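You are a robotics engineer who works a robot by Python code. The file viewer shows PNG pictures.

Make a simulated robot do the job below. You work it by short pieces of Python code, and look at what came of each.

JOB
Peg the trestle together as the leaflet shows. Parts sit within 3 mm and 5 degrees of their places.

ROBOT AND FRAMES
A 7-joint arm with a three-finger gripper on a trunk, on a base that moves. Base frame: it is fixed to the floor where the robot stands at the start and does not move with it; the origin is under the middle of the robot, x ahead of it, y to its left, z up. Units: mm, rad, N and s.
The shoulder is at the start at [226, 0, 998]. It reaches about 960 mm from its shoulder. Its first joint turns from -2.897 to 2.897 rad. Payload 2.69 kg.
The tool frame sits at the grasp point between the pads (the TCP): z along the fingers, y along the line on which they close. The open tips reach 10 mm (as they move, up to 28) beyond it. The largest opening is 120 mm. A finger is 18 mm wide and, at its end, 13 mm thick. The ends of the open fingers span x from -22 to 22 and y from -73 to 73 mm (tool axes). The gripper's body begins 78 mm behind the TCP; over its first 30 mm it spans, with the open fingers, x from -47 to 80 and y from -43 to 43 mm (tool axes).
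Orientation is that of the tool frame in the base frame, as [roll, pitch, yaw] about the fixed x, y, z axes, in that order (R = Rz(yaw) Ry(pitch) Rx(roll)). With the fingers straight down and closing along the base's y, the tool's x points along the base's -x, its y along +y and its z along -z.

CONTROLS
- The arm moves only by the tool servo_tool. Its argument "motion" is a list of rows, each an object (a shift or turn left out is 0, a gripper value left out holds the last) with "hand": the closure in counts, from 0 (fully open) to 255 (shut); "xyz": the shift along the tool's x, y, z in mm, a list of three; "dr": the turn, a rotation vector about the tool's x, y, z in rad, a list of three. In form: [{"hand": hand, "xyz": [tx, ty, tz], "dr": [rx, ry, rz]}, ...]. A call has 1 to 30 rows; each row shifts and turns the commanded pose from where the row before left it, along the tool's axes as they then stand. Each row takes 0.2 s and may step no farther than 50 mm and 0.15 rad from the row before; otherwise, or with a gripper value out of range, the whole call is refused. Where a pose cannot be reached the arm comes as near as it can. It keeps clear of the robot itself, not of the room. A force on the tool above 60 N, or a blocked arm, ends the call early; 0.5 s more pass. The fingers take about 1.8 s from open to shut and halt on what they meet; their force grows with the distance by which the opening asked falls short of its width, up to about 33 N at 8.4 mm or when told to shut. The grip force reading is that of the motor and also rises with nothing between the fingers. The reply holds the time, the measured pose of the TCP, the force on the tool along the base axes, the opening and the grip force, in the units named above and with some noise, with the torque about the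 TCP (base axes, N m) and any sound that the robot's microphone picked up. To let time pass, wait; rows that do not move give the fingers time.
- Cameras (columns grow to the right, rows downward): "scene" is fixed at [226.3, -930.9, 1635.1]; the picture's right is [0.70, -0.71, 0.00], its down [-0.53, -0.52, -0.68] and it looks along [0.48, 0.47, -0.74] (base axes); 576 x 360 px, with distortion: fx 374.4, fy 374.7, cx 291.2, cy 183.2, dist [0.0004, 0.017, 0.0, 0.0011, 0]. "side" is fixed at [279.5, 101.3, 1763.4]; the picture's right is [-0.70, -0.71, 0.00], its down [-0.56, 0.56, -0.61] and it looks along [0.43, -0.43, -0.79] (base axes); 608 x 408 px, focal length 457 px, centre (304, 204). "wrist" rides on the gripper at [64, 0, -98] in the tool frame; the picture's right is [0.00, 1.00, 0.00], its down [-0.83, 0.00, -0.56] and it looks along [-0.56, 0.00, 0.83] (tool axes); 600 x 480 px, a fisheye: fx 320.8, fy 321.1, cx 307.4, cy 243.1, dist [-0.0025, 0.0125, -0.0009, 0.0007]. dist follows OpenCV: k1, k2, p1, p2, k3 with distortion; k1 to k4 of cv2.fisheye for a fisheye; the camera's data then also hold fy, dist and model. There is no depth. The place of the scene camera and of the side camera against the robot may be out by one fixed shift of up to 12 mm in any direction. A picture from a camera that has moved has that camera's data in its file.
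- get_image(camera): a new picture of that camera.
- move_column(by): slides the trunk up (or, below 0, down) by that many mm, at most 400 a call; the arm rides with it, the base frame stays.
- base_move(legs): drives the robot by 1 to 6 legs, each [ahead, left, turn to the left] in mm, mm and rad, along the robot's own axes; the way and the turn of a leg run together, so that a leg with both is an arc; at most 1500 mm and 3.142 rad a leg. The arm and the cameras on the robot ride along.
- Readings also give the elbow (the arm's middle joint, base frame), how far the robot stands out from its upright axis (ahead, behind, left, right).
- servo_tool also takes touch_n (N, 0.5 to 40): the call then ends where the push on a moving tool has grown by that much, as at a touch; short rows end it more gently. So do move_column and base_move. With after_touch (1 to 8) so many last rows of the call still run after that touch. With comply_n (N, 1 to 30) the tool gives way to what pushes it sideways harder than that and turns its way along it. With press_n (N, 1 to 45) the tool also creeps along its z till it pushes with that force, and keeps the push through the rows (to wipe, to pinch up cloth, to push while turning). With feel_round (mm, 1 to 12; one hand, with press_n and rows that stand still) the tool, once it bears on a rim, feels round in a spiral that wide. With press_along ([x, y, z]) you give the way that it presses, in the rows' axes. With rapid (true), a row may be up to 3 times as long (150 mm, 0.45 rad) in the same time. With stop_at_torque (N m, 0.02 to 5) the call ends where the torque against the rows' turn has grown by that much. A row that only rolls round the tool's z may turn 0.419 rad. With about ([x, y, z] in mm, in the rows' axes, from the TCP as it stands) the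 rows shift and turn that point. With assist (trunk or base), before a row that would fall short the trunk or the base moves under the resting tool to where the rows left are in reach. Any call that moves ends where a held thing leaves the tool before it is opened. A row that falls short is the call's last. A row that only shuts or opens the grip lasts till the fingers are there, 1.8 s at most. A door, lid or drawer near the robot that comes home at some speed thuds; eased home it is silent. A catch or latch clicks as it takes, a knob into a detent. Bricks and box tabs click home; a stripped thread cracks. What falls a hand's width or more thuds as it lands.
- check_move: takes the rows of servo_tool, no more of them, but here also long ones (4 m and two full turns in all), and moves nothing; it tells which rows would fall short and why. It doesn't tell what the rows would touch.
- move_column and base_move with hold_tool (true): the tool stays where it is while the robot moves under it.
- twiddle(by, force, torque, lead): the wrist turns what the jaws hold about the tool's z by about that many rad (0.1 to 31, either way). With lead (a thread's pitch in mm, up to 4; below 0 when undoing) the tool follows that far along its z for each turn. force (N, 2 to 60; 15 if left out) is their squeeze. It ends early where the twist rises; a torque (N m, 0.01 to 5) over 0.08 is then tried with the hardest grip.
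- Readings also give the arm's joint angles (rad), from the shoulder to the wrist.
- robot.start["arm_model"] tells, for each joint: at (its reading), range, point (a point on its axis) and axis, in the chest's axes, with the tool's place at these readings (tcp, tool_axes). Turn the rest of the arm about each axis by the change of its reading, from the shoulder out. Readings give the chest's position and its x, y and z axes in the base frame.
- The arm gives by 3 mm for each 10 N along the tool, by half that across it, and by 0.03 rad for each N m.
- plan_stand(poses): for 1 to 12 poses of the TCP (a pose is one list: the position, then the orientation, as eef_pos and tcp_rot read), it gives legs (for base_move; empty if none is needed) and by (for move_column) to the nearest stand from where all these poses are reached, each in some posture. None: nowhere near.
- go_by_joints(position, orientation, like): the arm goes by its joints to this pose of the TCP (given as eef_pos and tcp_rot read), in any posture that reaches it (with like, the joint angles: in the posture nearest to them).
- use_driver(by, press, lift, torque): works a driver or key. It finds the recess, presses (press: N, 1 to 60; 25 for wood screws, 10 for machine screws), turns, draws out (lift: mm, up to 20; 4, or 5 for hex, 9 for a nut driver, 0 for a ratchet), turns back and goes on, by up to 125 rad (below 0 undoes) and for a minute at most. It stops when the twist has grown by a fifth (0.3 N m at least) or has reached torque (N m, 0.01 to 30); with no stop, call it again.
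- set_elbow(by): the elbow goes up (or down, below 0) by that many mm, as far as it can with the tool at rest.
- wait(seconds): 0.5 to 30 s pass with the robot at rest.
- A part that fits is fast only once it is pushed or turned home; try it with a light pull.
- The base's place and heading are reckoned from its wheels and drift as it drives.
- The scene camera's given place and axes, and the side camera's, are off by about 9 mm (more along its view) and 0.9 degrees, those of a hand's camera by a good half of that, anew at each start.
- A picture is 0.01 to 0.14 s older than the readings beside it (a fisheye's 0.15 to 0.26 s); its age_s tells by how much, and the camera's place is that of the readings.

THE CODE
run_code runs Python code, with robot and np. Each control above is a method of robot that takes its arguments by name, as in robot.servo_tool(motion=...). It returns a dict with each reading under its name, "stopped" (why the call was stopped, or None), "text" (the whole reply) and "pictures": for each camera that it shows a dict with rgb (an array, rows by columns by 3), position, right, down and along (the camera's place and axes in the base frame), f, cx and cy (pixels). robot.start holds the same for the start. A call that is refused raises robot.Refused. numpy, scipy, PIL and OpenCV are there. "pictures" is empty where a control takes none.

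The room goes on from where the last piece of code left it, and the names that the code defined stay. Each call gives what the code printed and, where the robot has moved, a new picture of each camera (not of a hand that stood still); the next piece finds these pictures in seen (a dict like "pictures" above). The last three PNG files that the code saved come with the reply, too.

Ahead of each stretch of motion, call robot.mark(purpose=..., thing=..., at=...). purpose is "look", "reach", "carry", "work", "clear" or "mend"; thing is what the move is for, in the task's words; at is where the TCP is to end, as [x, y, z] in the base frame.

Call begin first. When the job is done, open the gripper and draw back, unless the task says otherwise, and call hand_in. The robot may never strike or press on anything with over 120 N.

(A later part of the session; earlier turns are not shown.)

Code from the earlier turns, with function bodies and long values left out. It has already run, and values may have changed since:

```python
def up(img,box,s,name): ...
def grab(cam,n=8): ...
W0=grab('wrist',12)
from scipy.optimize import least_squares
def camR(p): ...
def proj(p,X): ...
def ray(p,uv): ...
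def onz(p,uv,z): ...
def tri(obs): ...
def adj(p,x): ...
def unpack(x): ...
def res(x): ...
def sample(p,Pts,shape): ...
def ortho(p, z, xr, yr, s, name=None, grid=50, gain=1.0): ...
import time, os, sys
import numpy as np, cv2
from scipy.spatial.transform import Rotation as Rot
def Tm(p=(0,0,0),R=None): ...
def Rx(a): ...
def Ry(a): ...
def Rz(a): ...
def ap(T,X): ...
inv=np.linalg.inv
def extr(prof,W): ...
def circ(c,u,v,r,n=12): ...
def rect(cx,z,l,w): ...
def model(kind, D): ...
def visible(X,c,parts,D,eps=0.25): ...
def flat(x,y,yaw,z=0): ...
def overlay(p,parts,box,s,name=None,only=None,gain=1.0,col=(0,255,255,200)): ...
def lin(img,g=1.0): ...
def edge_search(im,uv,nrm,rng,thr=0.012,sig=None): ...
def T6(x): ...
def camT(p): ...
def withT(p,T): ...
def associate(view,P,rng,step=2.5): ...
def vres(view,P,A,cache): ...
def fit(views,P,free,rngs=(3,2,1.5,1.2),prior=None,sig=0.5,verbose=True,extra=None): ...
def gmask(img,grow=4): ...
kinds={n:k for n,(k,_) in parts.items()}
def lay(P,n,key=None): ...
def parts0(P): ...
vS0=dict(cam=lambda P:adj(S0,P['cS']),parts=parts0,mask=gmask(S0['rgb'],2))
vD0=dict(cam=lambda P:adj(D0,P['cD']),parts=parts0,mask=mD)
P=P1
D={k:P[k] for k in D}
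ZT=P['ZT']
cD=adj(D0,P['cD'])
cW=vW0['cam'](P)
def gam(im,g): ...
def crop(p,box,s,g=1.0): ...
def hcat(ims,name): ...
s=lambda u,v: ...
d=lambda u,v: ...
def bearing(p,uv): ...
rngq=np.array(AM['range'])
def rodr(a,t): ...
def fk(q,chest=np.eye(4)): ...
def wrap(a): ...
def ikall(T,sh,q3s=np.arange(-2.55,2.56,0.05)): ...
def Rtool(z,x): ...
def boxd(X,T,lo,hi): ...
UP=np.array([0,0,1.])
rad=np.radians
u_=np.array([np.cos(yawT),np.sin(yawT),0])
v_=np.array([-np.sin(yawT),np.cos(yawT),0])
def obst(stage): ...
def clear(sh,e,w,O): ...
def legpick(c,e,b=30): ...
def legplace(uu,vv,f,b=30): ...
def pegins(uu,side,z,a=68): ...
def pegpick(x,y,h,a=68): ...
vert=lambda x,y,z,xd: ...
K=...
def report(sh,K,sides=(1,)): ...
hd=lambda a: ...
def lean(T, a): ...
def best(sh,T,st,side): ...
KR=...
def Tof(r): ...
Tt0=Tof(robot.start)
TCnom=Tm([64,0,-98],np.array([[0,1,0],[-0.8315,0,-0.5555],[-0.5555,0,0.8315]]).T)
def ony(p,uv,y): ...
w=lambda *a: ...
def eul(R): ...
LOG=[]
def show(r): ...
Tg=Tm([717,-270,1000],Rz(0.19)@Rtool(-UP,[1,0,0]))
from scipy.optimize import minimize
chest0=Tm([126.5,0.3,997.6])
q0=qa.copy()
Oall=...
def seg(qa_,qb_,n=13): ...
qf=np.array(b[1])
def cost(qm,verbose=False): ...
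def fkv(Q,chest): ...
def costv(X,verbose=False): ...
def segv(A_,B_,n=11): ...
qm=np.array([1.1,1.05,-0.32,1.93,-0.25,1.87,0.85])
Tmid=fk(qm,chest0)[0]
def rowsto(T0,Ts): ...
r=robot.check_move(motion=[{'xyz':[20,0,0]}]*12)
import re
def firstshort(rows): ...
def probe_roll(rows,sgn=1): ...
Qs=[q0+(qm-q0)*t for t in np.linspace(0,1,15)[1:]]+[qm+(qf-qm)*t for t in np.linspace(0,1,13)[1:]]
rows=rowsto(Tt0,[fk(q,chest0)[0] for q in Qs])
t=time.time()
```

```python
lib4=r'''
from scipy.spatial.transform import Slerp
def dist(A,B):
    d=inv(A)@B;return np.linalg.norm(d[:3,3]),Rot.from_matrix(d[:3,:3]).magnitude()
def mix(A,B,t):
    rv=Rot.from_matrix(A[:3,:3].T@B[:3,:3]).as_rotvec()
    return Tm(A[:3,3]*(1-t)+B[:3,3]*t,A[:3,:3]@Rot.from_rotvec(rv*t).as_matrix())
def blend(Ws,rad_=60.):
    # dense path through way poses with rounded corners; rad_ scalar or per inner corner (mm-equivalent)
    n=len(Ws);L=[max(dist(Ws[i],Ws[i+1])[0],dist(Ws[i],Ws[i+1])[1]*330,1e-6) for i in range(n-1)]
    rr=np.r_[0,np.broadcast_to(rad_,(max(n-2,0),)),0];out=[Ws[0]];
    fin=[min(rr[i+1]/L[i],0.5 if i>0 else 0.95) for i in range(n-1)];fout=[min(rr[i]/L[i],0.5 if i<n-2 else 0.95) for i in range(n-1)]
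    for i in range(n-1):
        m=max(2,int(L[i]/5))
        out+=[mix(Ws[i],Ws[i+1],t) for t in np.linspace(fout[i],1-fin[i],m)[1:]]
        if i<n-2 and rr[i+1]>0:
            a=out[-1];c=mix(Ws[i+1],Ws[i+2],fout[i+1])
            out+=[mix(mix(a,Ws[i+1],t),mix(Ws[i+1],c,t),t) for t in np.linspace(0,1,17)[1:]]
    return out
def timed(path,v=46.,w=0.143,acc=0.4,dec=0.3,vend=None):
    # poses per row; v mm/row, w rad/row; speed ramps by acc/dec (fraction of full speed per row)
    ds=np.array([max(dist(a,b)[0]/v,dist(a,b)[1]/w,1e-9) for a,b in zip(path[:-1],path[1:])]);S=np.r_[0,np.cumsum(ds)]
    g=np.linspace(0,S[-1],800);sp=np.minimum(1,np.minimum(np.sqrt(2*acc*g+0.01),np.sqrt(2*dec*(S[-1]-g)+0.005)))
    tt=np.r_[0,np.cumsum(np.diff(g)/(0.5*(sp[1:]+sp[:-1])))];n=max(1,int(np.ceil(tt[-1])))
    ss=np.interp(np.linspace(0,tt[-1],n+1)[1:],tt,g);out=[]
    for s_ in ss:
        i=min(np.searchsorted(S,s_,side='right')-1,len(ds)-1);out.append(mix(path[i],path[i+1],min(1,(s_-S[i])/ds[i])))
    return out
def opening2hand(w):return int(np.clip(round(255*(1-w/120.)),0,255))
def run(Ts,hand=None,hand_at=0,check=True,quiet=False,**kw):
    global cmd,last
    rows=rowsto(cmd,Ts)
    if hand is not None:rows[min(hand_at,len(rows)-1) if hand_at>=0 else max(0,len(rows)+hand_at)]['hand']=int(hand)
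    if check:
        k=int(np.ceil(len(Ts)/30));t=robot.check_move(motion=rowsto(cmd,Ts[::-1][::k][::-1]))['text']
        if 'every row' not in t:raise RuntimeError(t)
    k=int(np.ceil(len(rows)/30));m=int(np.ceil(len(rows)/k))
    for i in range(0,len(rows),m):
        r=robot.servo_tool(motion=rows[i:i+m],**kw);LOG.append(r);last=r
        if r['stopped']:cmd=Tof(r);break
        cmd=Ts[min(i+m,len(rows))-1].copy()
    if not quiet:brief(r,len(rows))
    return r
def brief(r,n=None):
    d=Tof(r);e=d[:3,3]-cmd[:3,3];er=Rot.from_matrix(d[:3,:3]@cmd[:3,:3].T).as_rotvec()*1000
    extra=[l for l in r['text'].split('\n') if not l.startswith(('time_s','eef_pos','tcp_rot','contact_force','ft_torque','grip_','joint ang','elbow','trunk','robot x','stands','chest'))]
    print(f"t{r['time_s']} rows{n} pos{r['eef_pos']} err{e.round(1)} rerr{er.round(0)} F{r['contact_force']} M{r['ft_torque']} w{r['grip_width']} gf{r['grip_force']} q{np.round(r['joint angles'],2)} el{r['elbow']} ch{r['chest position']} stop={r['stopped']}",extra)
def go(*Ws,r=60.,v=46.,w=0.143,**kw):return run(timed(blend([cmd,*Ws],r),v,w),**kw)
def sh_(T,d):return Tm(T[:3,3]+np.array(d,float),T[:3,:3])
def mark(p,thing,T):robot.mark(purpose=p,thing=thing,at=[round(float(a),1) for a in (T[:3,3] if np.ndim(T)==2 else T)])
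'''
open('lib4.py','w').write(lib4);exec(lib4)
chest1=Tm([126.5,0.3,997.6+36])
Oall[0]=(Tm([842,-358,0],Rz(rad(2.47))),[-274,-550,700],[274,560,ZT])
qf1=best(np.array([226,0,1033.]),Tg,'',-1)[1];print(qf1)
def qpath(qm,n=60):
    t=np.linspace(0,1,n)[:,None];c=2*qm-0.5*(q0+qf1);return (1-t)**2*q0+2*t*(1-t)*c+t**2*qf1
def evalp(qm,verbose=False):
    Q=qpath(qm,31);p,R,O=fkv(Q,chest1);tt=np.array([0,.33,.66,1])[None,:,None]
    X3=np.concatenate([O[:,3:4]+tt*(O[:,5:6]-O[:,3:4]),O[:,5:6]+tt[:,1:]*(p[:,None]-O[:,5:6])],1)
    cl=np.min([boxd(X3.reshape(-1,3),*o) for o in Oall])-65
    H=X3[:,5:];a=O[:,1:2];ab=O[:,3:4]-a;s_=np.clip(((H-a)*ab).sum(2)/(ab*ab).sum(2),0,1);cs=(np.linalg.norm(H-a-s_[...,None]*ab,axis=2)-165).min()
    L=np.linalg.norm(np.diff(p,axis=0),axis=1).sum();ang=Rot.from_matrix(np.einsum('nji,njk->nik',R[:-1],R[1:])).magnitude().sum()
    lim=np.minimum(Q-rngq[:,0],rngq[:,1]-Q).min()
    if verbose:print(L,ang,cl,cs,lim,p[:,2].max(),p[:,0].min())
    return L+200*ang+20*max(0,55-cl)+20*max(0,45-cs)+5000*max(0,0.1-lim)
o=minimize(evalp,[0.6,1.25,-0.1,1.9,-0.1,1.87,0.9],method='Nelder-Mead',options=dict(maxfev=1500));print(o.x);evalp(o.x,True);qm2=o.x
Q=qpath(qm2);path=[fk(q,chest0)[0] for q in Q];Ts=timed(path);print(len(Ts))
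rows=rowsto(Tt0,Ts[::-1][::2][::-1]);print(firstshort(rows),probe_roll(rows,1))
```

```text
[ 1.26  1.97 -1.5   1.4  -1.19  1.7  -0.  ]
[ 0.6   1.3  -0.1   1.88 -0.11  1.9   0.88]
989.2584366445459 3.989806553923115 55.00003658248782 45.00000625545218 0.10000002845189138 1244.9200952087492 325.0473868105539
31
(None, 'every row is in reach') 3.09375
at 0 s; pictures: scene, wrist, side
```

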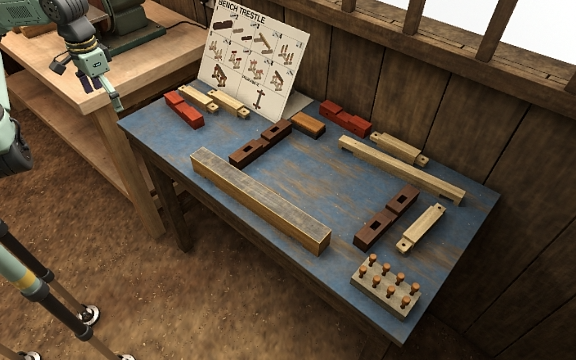

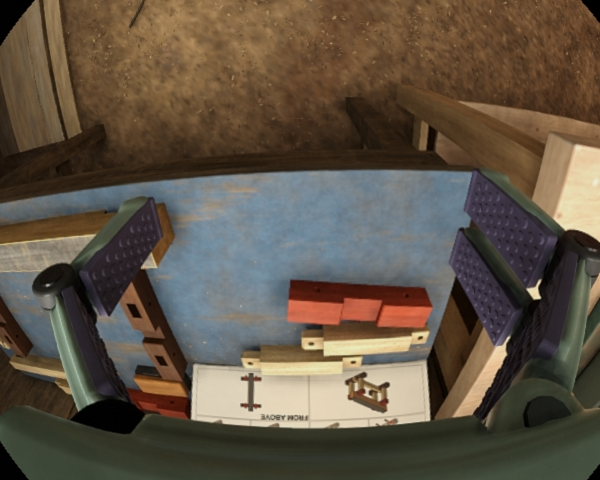

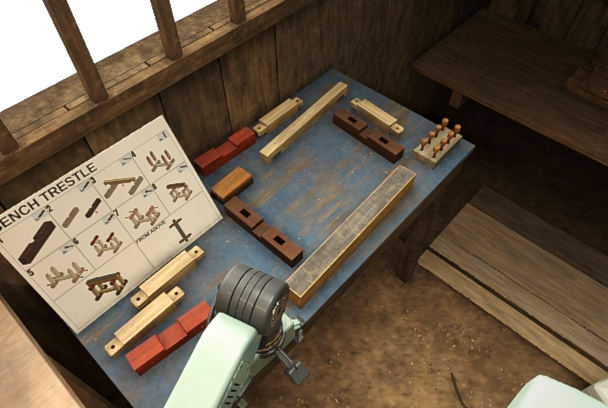

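```python
Tstand=Tm([186,-300,36],Rz(-0.2));toR=lambda T:inv(Tstand)@T
flip=Ts[::-1][::3][::-1]
def upz(T,d):return sh_(T,[0,0,d])
def dry(name,Ws):
    print(name,firstshort(rowsto(Tt0,flip+[toR(W) for W in Ws]))[1][:260])
pp1=pegpick(648,-763,u_,70);pp8=pegpick(683,-870,u_,70)
dry('pp1->RF',[upz(pp1,60),pp1,upz(pp1,80),upz(pegins(60,-1,22,70),80),pegins(60,-1,22,70)])
dry('pp8->RN',[upz(pp8,60),pp8,upz(pp8,80),upz(pegins(-60,-1,22,70),80),pegins(-60,-1,22,70)])
dry('pp1->LF',[upz(pp1,60),pp1,upz(pp1,80),vert(620,-480,1000,u_+v_),vert(660,-200,950,v_),upz(pegins(60,1,22,70),60),pegins(60,1,22,70)])
dry('pp90->LFu',[upz(pegpick(683,-870,u_,88),60),pegpick(683,-870,u_,88),upz(pegpick(683,-870,u_,88),120),vert(680,-480,1060,u_+v_),vert(720,-200,1040,v_),pegins(60,1,188,88)])
dry('leg1',[vert(800,-200,950,v_),upz(KR['leg1'][0],60),KR['leg1'][0],upz(KR['leg1'][0],100),upz(KR['LF'][0],60),KR['LF'][0]])
dry('leg3',[vert(950,-450,950,v_),upz(KR['leg3'][0],30),KR['leg3'][0],sh_(KR['leg3'][0],[-60,0,100]),upz(KR['RF'][0],60),KR['RF'][0]])
dry('leg4',[vert(860,-700,950,-v_),upz(KR['leg4'][0],30),KR['leg4'][0],upz(KR['leg4'][0],100),vert(800,-700,1000,-v_),vert(800,-700,1000,u_),upz(KR['RN'][0],60),KR['RN'][0]])
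dry('leg4b',[upz(KR['leg4b'][0],30),KR['leg4b'][0]])
dry('beam',[vert(633,-418,950,v_),KR['beam+y'][0],vert(660,-418,1090,v_),KR['beampl'][0]])
```

```text
pp1->RF would fall short: row 12 (row 12: the arm would meet the robot's body; short by 11.0 mm and 0.052 rad; another posture of the arm reaches the last pose; with assist the robot looks for a place from which the rows are in reach)
pp8->RN every row is in reach
pp1->LF would fall short: row 12 (row 12: the arm would meet the robot's body; short by 11.0 mm and 0.052 rad; another posture of the arm reaches the last pose; with assist the robot looks for a place from which the rows are in reach)
pp90->LFu every row is in reach
leg1 every row is in reach
leg3 every row is in reach
leg4 every row is in reach
leg4b would fall short: row 12, 13 (row 12: joint 6 at its end (1 is at the shoulder); short by 30.0 mm and 0.087 rad; no clear posture reaches the last pose from here; it does with the base 100.0 mm ahead and 0.0 to the left; it does with the tool turned by [0.122,
beam would fall short: row 13, 14 (row 13: joint 4 at its end (1 is at the shoulder); short by 82.0 mm and 0.0 rad; another posture of the arm reaches the last pose; with assist the robot looks for a place from which the rows are in reach)
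at 0 s; pictures: scene, wrist, side
```

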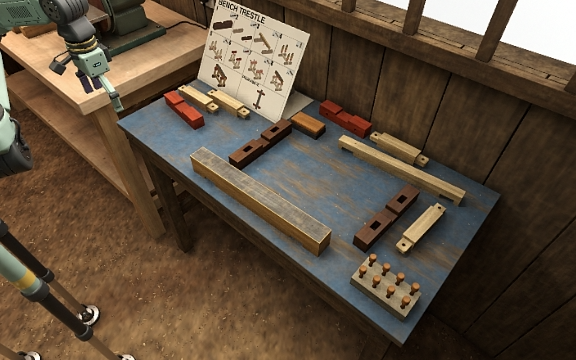

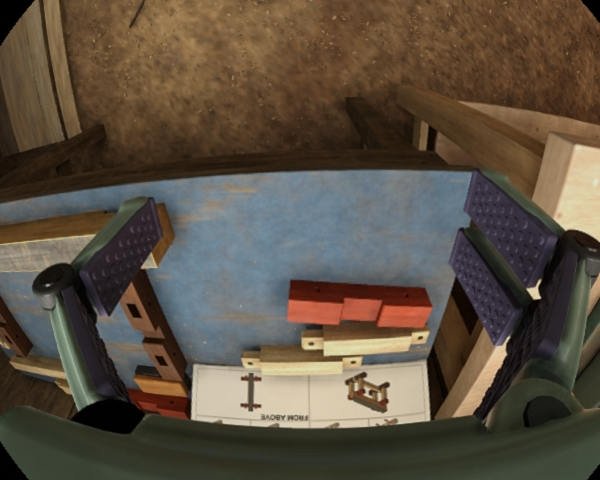

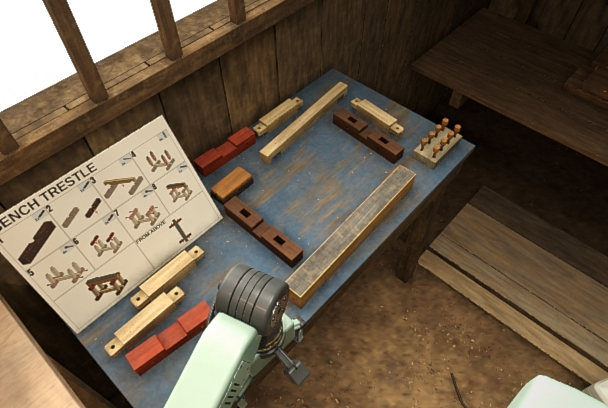

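```python
HD=-0.55;shp=np.array([400,-340.]);cen=shp-226.5*np.array([np.cos(HD),np.sin(HD)]);print(cen)
Tstand=Tm([*cen,36],Rz(HD))
print(Tstand@path[-1])
dry('pp1->RF',[upz(pp1,60),pp1,upz(pp1,80),upz(pegins(60,-1,22,70),80),pegins(60,-1,22,70)])
dry('pp8->RN',[upz(pp8,60),pp8,upz(pp8,80),upz(pegins(-60,-1,22,70),80),pegins(-60,-1,22,70)])
dry('pp1->LF',[upz(pp1,60),pp1,upz(pp1,80),vert(660,-600,1000,u_),vert(690,-400,1060,u_+v_),vert(690,-180,1000,v_),upz(pegins(60,1,22,70),60),pegins(60,1,22,70)])
dry('pp90->LFu',[upz(pegpick(683,-870,u_,88),60),pegpick(683,-870,u_,88),upz(pegpick(683,-870,u_,88),120),vert(700,-480,1060,u_+v_),vert(720,-200,1040,v_),pegins(60,1,188,88)])
dry('leg1',[vert(800,-200,950,v_),upz(KR['leg1'][0],60),KR['leg1'][0],upz(KR['leg1'][0],100),upz(KR['LF'][0],60),KR['LF'][0]])
dry('leg3',[vert(950,-450,950,v_),upz(KR['leg3'][0],30),KR['leg3'][0],sh_(KR['leg3'][0],[-60,0,100]),upz(KR['RF'][0],60),KR['RF'][0]])
dry('leg4',[vert(860,-700,950,-v_),upz(KR['leg4'][0],30),KR['leg4'][0],upz(KR['leg4'][0],100),vert(800,-700,1000,-v_),vert(800,-700,1000,u_),upz(KR['RN'][0],60),KR['RN'][0]])
tb=lambda x,y,z,a:Tm([x,y,z],Rtool(-UP*np.cos(rad(a))+v_*np.sin(rad(a)),v_))
for a in(15,25):dry('beam%d'%a,[tb(633,-425,950,a),tb(633,-425,850,a),tb(660,-425,1080,a),tb(806,-430,1080,a),tb(806,-430,1040,a)])
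dry('head2',[vert(950,-400,950,v_),KR['head2'][0],vert(900,-400,1060,v_),K['headR+x'][0]])
```

```text
[ 206.9  -221.61]
[[   0.94   -0.35    0.    677.53]
 [  -0.35   -0.94   -0.   -826.52]
 [   0.     -0.     -1.   1000.63]
 [   0.      0.      0.      1.  ]]
pp1->RF every row is in reach
pp8->RN every row is in reach
pp1->LF every row is in reach
pp90->LFu every row is in reach
leg1 every row is in reach
leg3 every row is in reach
leg4 every row is in reach
beam15 every row is in reach
beam25 every row is in reach
head2 every row is in reach
at 0 s; pictures: scene, wrist, side
```

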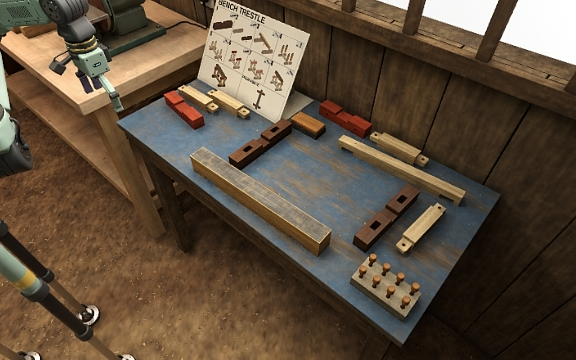

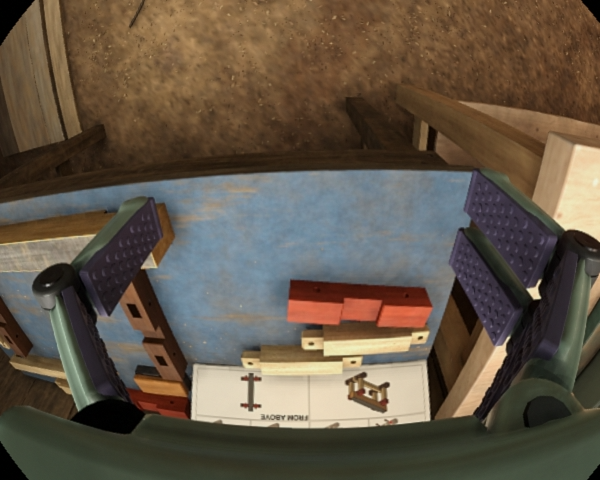

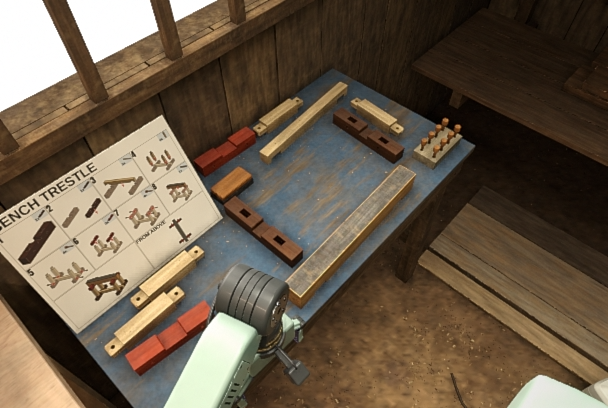

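```python
Tg=inv(Tm([*cen,0],Rz(HD)))@vert(835,-707,1000,[1,0,0]);print(Tg[:3,3])
qf1=best(np.array([226,0,1033.]),Tg,'',-1)[1];print(qf1)
o=minimize(evalp,[0.55,1.3,-0.1,1.88,-0.11,1.9,0.9],method='Nelder-Mead',options=dict(maxfev=2000));print(o.x);evalp(o.x,True);qm2=o.x
path=[fk(q,chest0)[0] for q in qpath(qm2)];Ts=timed(path,w=0.147,acc=0.6,dec=0.5);print(len(Ts))
rows=rowsto(Tt0,Ts[::-1][::2][::-1]);fs=firstshort(rows);pr=probe_roll(rows,1);print(fs,pr,3.0-qf1[6])
if fs[0] is None and abs(pr-(3.0-qf1[6]))<0.5 and len(Ts)<=30:
    mark('reach','second foot',[835,-707,1000])
    r=robot.move_column(by=36);show(r)
    Ts=[sh_(T,[0,0,36]) for T in Ts];cmd=sh_(Tt0,[0,0,36])
    r=run(Ts,hand=100,hand_at=15);print(r['text'])
```

```text
[ 789.17  -85.51 1000.  ]
[ 0.88  1.96 -1.5   1.36 -1.2   1.71 -0.03]
[ 0.54  1.3  -0.1   1.87 -0.11  1.9   0.89]
962.4160028921107 3.7830474081111265 55.0000213012119 45.02923544601023 0.09999998159965884 1245.8412980056803 326.7096475435376
29
(None, 'every row is in reach') 3.1875 3.02906007101874
time_s: 1.1
eef_pos: [496.2, -15.5, 1064.6]
tcp_rot: [3.141, 0.0, 3.141]
contact_force: [-0.9, 0.4, 0.7]
ft_torque: [-0.03, 0.01, -0.03]
grip_width: 119.8
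grip_force: 0.1
joint angles: [-1.23, 1.948, 0.869, 2.229, 0.824, 1.824, 1.906]
elbow: [361.6, 300.1, 1187.6]
trunk travel left (down, up): [-611.0, 2.0]
robot x, y, heading: [-2.1, -0.2, 0.0]
stands out: [544.0, 306.0, 363.0, 306.0]
chest position: [124.4, -1.0, 1033.3]
chest axes: [[1.0, 0.0, -0.0001], [0.0, 1.0, 0.0], [0.0001, 0.0, 1.0]]
t7.3 rows29 pos[789.0, -85.3, 1001.1] err[-0.6 -0.1  0.5] rerr[ 1. -0. -4.] F[0.2, 0.1, 0.7] M[-0.02, 0.0, -0.01] w72.7 gf0.1 q[ 0.86  1.86 -1.38  1.36 -1.32  1.81  0.  ] el[475.7, -239.3, 1147.2] ch[125.4, 0.1, 1033.9] stop=None ["joints allow a turn about the tool's z of: [3.142, -2.967]"]
time_s: 7.3
eef_pos: [789.0, -85.3, 1001.1]
tcp_rot: [-3.141, -0.001, 0.546]
contact_force: [0.2, 0.1, 0.7]
ft_torque: [-0.02, 0.0, -0.01]
grip_width: 72.7
grip_force: 0.1
joint angles: [0.864, 1.862, -1.382, 1.356, -1.319, 1.81, 0.003]
elbow: [475.7, -239.3, 1147.2]
joints allow a turn about the tool's z of: [3.142, -2.967]
trunk travel left (down, up): [-611.0, 2.0]
robot x, y, heading: [-2.1, -0.2, 0.0]
stands out: [870.0, 306.0, 306.0, 307.0]
chest position: [125.4, 0.1, 1033.9]
chest axes: [[1.0, 0.0, 0.0], [0.0, 1.0, 0.0001], [0.0, -0.0001, 1.0]]
at 7 s; pictures: scene, wrist, side
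```

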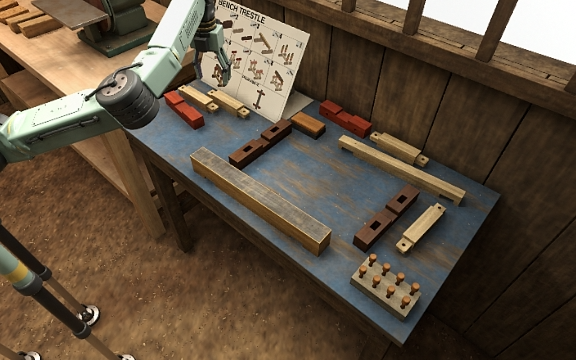

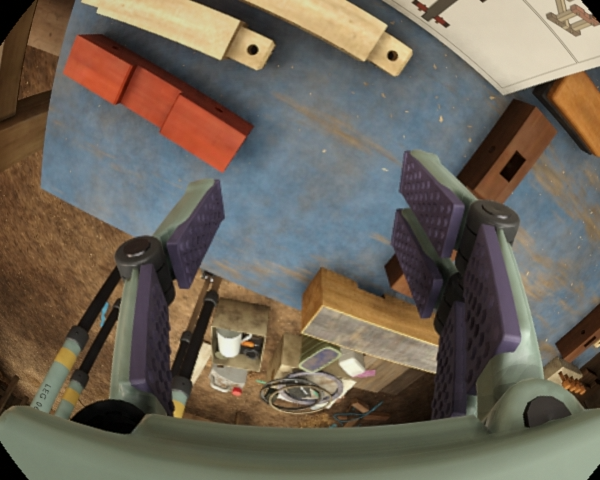

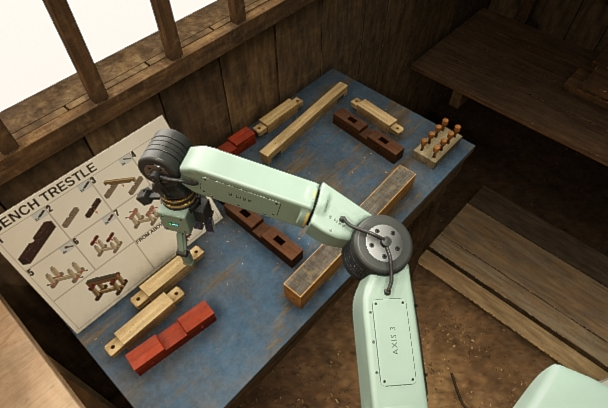

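```python
W1=grab('wrist',6);print(inv(Tof(last))@camT(W1));print((inv(cmd)@camT(W1))[:3,3])
Tc=camT(W1)@inv(TCnom);print(Tc[:3,3],eul(Tc[:3,:3]));Tc=camT(W0)@inv(TCnom);print(Tc[:3,3],eul(Tc[:3,:3]))
print('floor things',onz(W1,[[215,302],[268,308],[225,370],[290,340],[320,352],[300,385],[207,275]],0))
P['cW']=np.array([0,0,8.,0,0,0])
vW1=dict(cam=lambda P:withT(W1,camT(W1)@T6(P['cW'])),parts=parts0,mask=gmask(W1['rgb']))
overlay(vW1['cam'](P),parts0(P),(0,0,600,480),2.6,'a.png')
```

```text
[[  0.01  -0.83  -0.56  63.64]
 [  1.     0.     0.    -0.65]
 [  0.    -0.56   0.83 -99.54]
 [  0.     0.     0.     1.  ]]
[  63.04   -0.6  -100.06]
[ 788.41  -85.31 1002.73] [-3.140815626028641, 0.000522922449980312, 0.551739357682862]
[ 495.9   -15.78 1028.9 ] [3.1413970144018637, -2.746857255608859e-05, -3.138425647092846]
floor things [[-320.29 -232.19    0.  ]
 [-209.42 -472.8     0.  ]
 [-866.6  -498.2     0.  ]
 [-367.72 -685.96    0.  ]
 [-374.14 -883.16    0.  ]
 [-748.85 -974.38    0.  ]
 [-177.06 -136.08    0.  ]]
at 7 s; pictures: a.png
```

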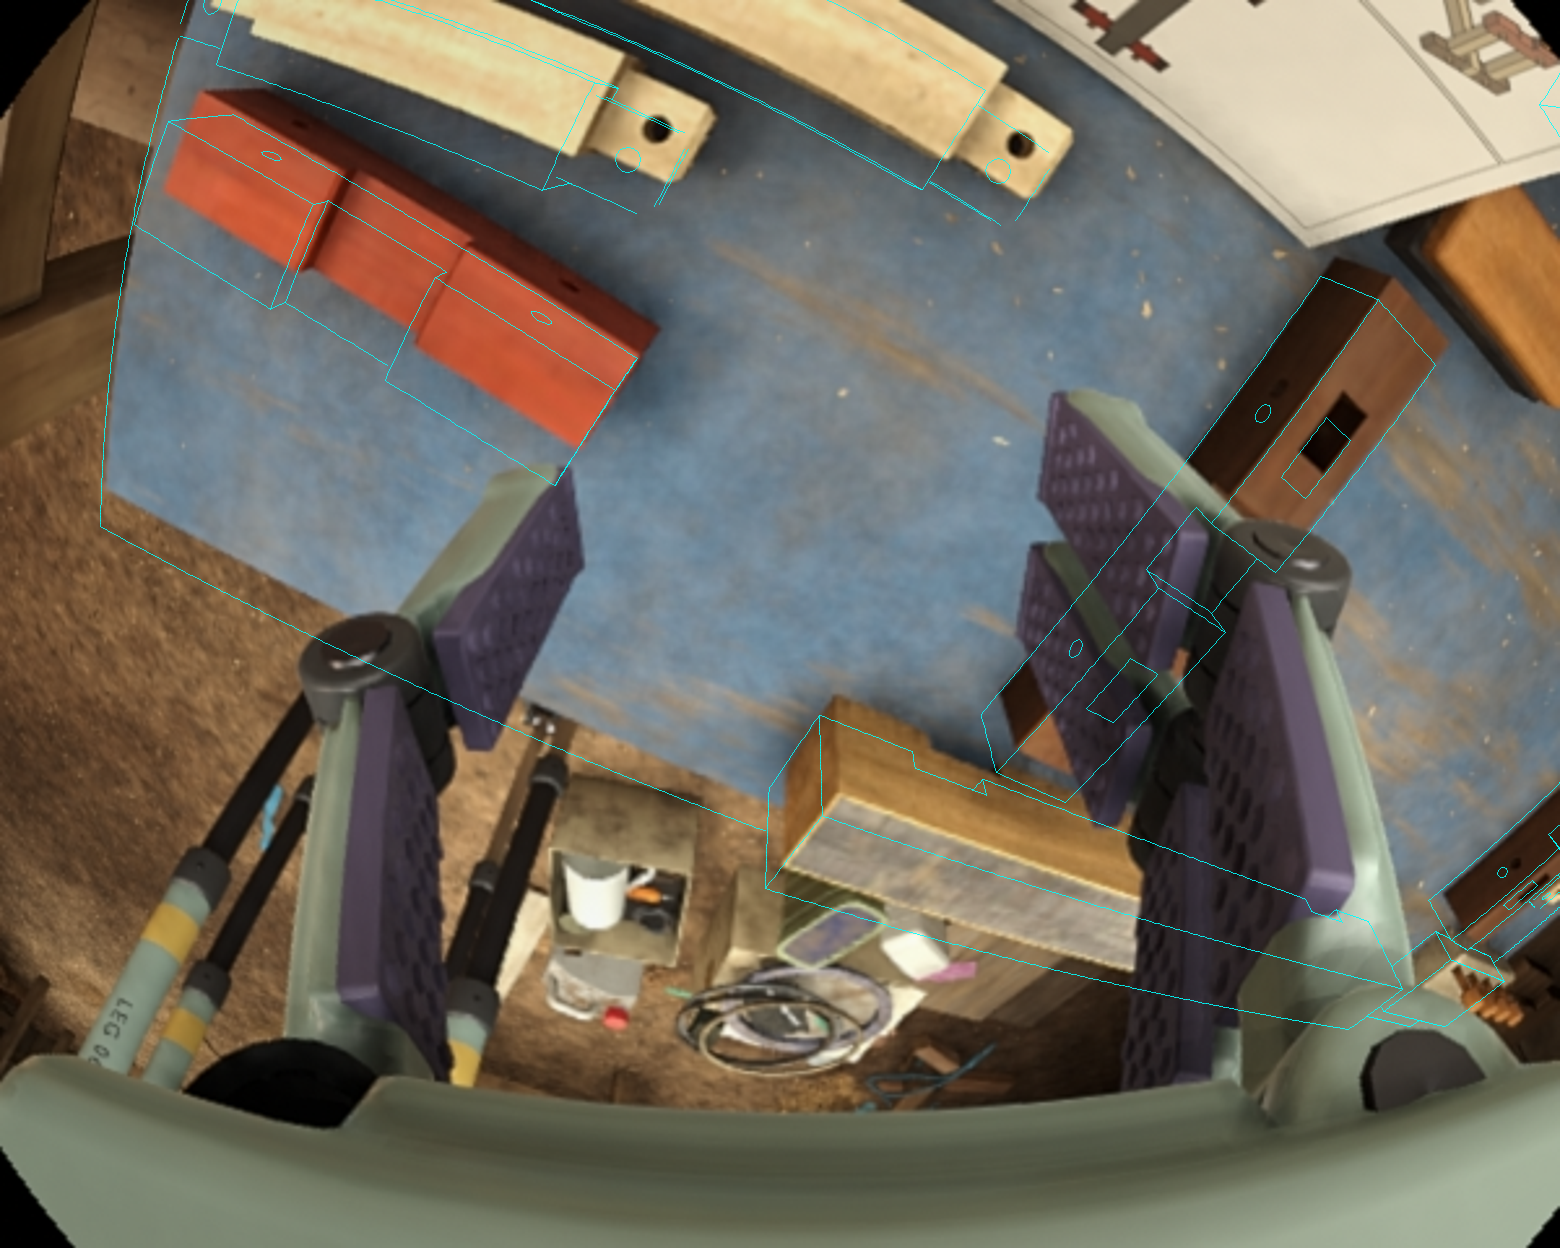

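```python
def pnp(p,T0,X,uv):
    o=least_squares(lambda x:(proj(withT(p,T0@T6(x)),X)-uv).ravel(),np.zeros(6));return T0@T6(o.x),o.fun.reshape(-1,2)
pp=parts0(P)
X=[ap(pp['leg1'][1],[-83,0,7.5]),ap(pp['leg2'][1],[-83,0,7.5]),ap(pp['footL'][1],[60,0,39]),ap(pp['head1'][1],[-95,20,39]),ap(pp['head1'][1],[95,20,39]),ap(pp['beam'][1],[230,-25.7,62])]
uv=np.array([[658,129],[1021,145],[1333,433],[581,449],[165,189],[840,797]])/2.6
C1,e=pnp(W1,camT(W1),np.array(X),uv);print(e)
VW={}  # wrist views
def wview(name,pic,partsf,C0,use=None,mask=None):
    v=dict(cam=lambda P:withT(pic,C0@T6(P['v'+name])),parts=partsf,mask=gmask(pic['rgb']) if mask is None else mask,use=use,pic=pic,C0=C0,name=name)
    P['v'+name]=np.zeros(6);VW[name]=v;return v
vW0=wview('0',W0,parts0,camT(cW));vW1=wview('1',W1,parts0,C1)
free={n+'0':[5,5,2] for n in kinds if n!='block'};free.update({k:2 for k in D});free['tL']=free['tW']=20
free['cS']=[8,8,8,.01,.01,.01];free['cD']=[8,8,8,.01,.01,.01];free['v0']=free['v1']=[10,10,10,.03,.03,.03];free['footL0']=0;free['sL']=0;P['sL']=390.;free['bL']=0;P['bL']=460.
P=fit([vS0,vD0,vW0,vW1],P,free,rngs=(3,2,1.5,1.2,1))
print({k:float(round(P[k],1)) for k in D})
def camof(v):return camT(v['cam'](P))
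C0,C1=camof(vW0),camof(vW1)
HE=[dict(C=C0,G=camT(W0),st=0),dict(C=C1,G=camT(W1),st=0)]
def logT(T):return np.r_[T[:3,3],Rot.from_matrix(T[:3,:3]).as_rotvec()]
def r_(x):
    Xs=Tm(x[:3],Rz(x[3]));Y=T6(x[4:10]);r=[]
    for h in HE:r+=list(logT(inv(Xs@h['G']@Y)@h['C'])/[1,1,1,.003,.003,.003])
    return np.r_[r,x[4:7]/[4,4,8],x[7:10]/.008]
o=least_squares(r_,np.zeros(10));print(o.x[:3],o.x[3]*57.3,o.x[4:7],o.x[7:]*57.3,o.fun)
Y=T6(o.x[4:10]);print((TCnom@Y)[:3,3])
ct=withT(W0,TCnom@Y)
print('thumb',ony(ct,w(368,476,390,568,262,757,208,655),-60))
print('f1',ony(ct,w(1140,408,1115,503,1268,688,1318,570),60))
overlay(vW1['cam'](P),parts0(P),(0,0,600,480),2.6,'a.png')
```

```text
[[ 0.33  0.14]
 [-0.46  0.21]
 [ 0.34  0.07]
 [-0.94  0.59]
 [ 0.09 -0.52]
 [ 0.72 -0.58]]
n [1536, 1658, 1362, 1220] mad [0.07, 0.11, 0.16, 0.11]
{'fL': 239.2, 'fW': 40.0, 'fH': 39.1, 'fNW': 31.3, 'fND': 14.1, 'fHZ': 22.2, 'hL': 189.9, 'hW': 40.0, 'hH': 39.0, 'hNW': 50.7, 'hND': 9.8, 'hHZ': 18.3, 'MS': 59.9, 'ML': 28.4, 'MW': 16.1, 'HR': 4.1, 'sL': 390.0, 'sW': 30.8, 'sH': 35.0, 'sNW': 40.1, 'sND': 14.2, 'sS': 320.2, 'bL': 460.0, 'bW': 51.1, 'bH': 63.2, 'bNW': 40.4, 'bND': 12.4, 'bS': 320.7, 'lL': 129.4, 'lW': 36.0, 'lH': 34.8, 'lTL': 32.3, 'lTW': 28.4, 'lTT': 15.0, 'lHX': 82.9, 'lHR': 4.2, 'lC': 2.9, 'tL': 1088.3, 'tW': 547.2, 'rL': 141.9, 'rW': 72.2, 'rH': 29.3}
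[-8.95 -1.82  5.97] 0.07530005178984824 [-0.51  3.26  8.73] [ 0.19 -0.44 -0.35] [ 0.02  0.22 -0.1  -0.88  0.58  0.26 -0.05 -0.01  0.24  1.03 -0.94 -0.55 -0.13  0.82  1.09  0.41 -0.95 -0.76]
[ 56.44  -0.51 -92.55]
thumb [[  8.87 -60.     9.25]
 [ -8.17 -60.     8.89]
 [ -6.55 -60.   -37.15]
 [ 10.14 -60.   -37.81]]
f1 [[ 20.93  60.    10.09]
 [  3.95  60.    10.93]
 [  5.73  60.   -37.19]
 [ 21.59  60.   -36.81]]
at 7 s; pictures: a.png
```

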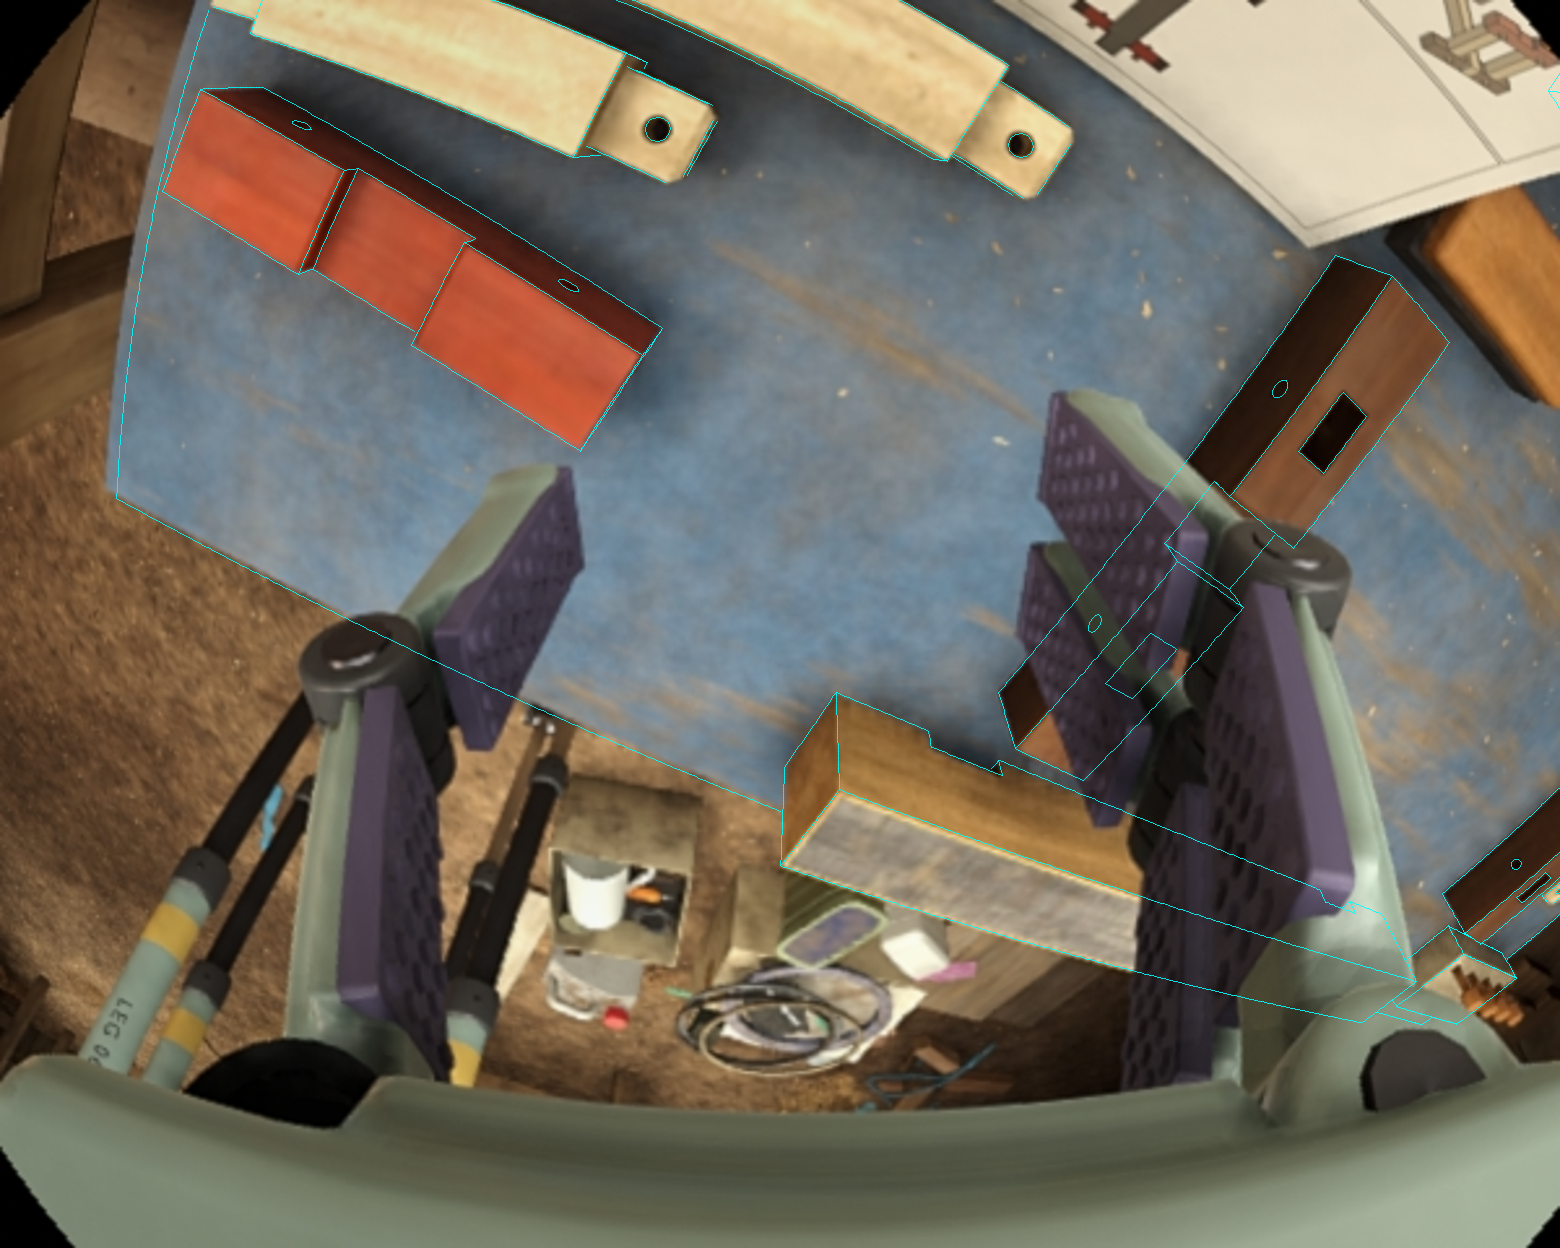

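```python
Yhe=Y.copy();Xs=Tm(o.x[:3],Rz(o.x[3]))
mark('reach','second foot',[844,-705,1000])
r=robot.base_move(legs=[[273,-154.5,-0.55]]);show(r)
```

```text
time_s: 9.8
eef_pos: [839.3, -715.6, 1001.8]
tcp_rot: [3.14, 0.0, -0.017]
contact_force: [-0.8, -0.9, -1.2]
ft_torque: [0.01, -0.02, 0.0]
grip_width: 72.7
grip_force: 0.0
joint angles: [0.862, 1.864, -1.384, 1.356, -1.318, 1.81, 0.005]
elbow: [490.0, -679.2, 1143.7]
trunk travel left (down, up): [-611.0, 2.0]
robot x, y, heading: [217.4, -222.4, -0.572]
stands out: [869.0, 306.0, 306.0, 306.0]
chest position: [325.2, -289.7, 1033.3]
chest axes: [[0.8446, -0.5353, 0.0002], [0.5353, 0.8446, -0.0002], [-0.0001, 0.0002, 1.0]]
at 10 s; pictures: scene, wrist, side
```

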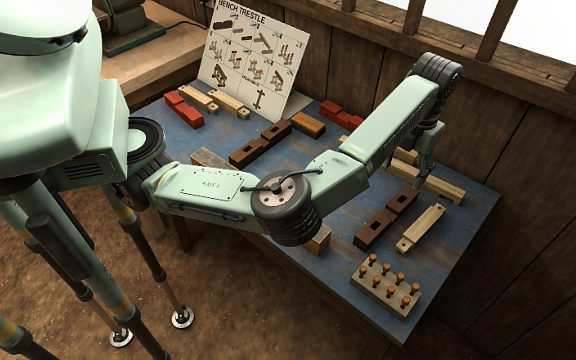

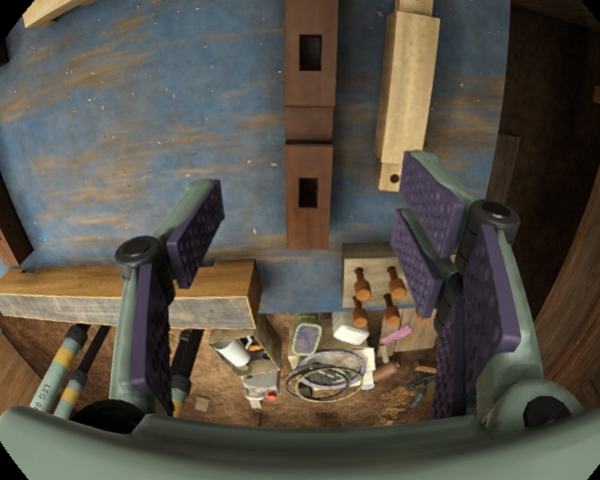

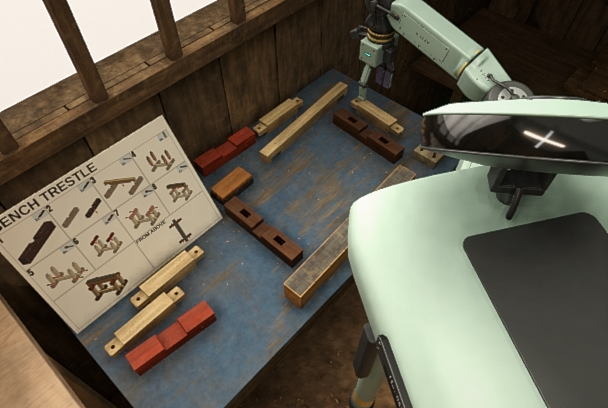

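```python
TC=TCnom@Yhe
chestN=Tm([325.2,-289.7,1033.6],Rz(np.arctan2(0.5353,0.8446)*-1))
cmd=chestN@inv(Tm([125.6,0,1033.6]))@cmd;print(cmd[:3,3],eul(cmd[:3,:3]))
def Ry_(T):return np.r_[T[:3,3],Rot.from_matrix(T[:3,:3]).as_rotvec()*1000]
LOOKS=[]
def look(name,partsf,use=None,free=None,rngs=(8,5,3,2,1.5,1.2,1),C0=None,pic=None,mask=None,draw=True,extra=None,s=2.4,gain=1.2):
    global P
    pic=pic or grab('wrist',5)
    if C0 is None:C0=Xs@cmd@TC
    v=wview(name,pic,partsf,C0,use,mask)
    fr={'v'+name:[6,6,6,.02,.02,.02]};fr.update(free or {})
    P=fit([v],P,fr,rngs=rngs,extra=extra)
    C=camof(v);Tt=C@inv(TC);rec=dict(name=name,C=C,cmd=cmd.copy(),read=Tof(last),G=camT(pic),q=last['joint angles'],view=v);LOOKS.append(rec)
    for nm,B in(('cmd',cmd),('read',Tof(last)),('cam',camT(pic)@inv(TCnom))):
        A=Xs@B;print('  true-'+nm,(Tt[:3,3]-A[:3,3]).round(1),(Rot.from_matrix(Tt[:3,:3]@A[:3,:3].T).as_rotvec()*1000).round(1),end='')
    print('\n  sd',fit.sd['v'+name]*[1,1,1,1e3,1e3,1e3],'tool',Tt[:3,3])
    if draw:overlay(v['cam'](P),partsf(P),(0,0,600,440),s,'a.png',gain=gain)
    return Tt
D={k:P[k] for k in D}
Tt=look('2',parts0)
```

```text
[ 840.39 -717.15 1000.63] [-3.141580192619993, -9.210383512803233e-05, -0.015023396999921834]
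n [705] mad [0.34]
  true-cmd [ 4.  -1.3 -3.6] [16.8  9.6 -2.2]  true-read [ 5.1 -2.9 -4.8] [18.4  9.5 -0.2]  true-cam [ 5.1 -3.  -6.2] [18.2  5.9 -4.4]
  sd [0.23 0.32 0.17 0.98 0.65 0.28] tool [ 836.36 -719.21 1002.97]
at 10 s; pictures: a.png
```

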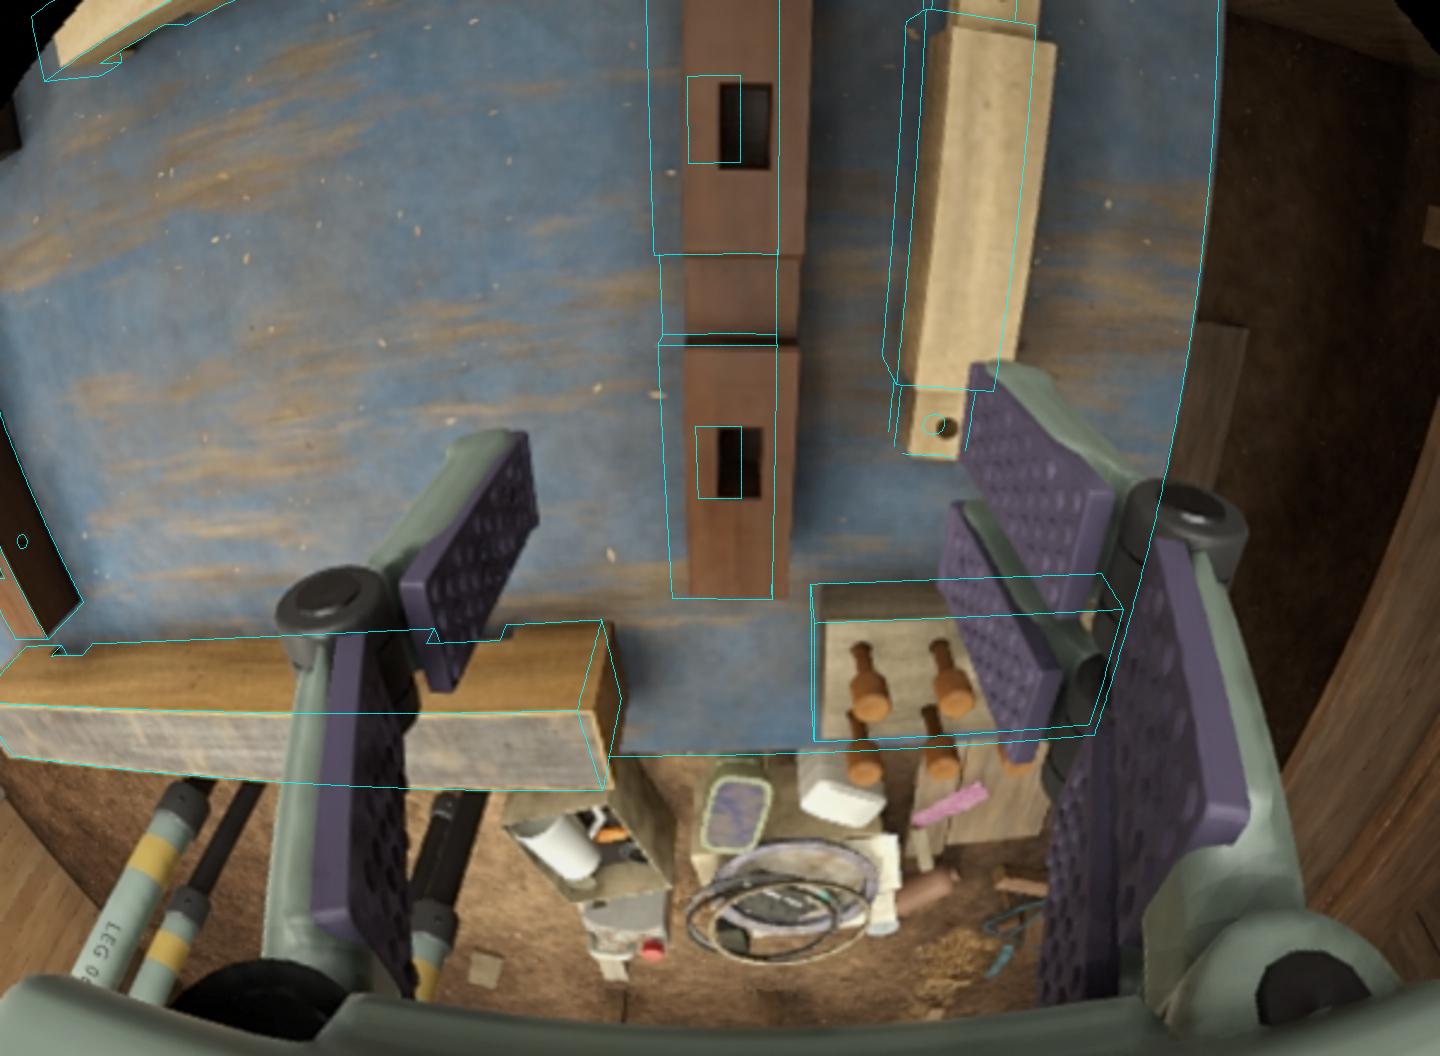

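```python
W2=LOOKS.pop()['view']['pic'];pp=parts0(P)
X=[ap(pp['footR'][1],[60,0,39]),ap(pp['footR'][1],[-60,0,39]),ap(pp['leg4'][1],[-83,0,7.5]),ap(pp['beam'][1],[-230,-25.5,63]),ap(pp['beam'][1],[-230,25.5,63]),ap(pp['footL'][1],[-120,-20,0]),ap(pp['leg4'][1],[65,-18,17.5])]
uv=np.array([[745,126],[740,463],[946,427],[594,713],[612,790],[83,603],[1056,42]])/2.4
C,e=pnp(W2,Xs@cmd@TC,np.array(X),uv);print(e)
Tt=look('2',parts0,pic=W2,C0=C,rngs=(3,2,1.5,1.2,1))
```

```text
[[-0.4  -0.29]
 [-0.08  0.47]
 [ 0.89  0.63]
 [-0.64 -1.24]
 [ 1.08  0.35]
 [-0.48 -0.14]
 [-0.42  0.17]]
n [1196] mad [0.26]
  true-cmd [ 5.8 10.3  1. ] [-3.1  5.  15.2]  true-read [ 6.9  8.8 -0.2] [-1.5  4.9 17.2]  true-cam [ 7.   8.7 -1.6] [-1.6  1.3 13. ]
  sd [0.11 0.22 0.09 0.69 0.35 0.2 ] tool [ 838.2  -707.55 1007.6 ]
at 10 s; pictures: a.png
```

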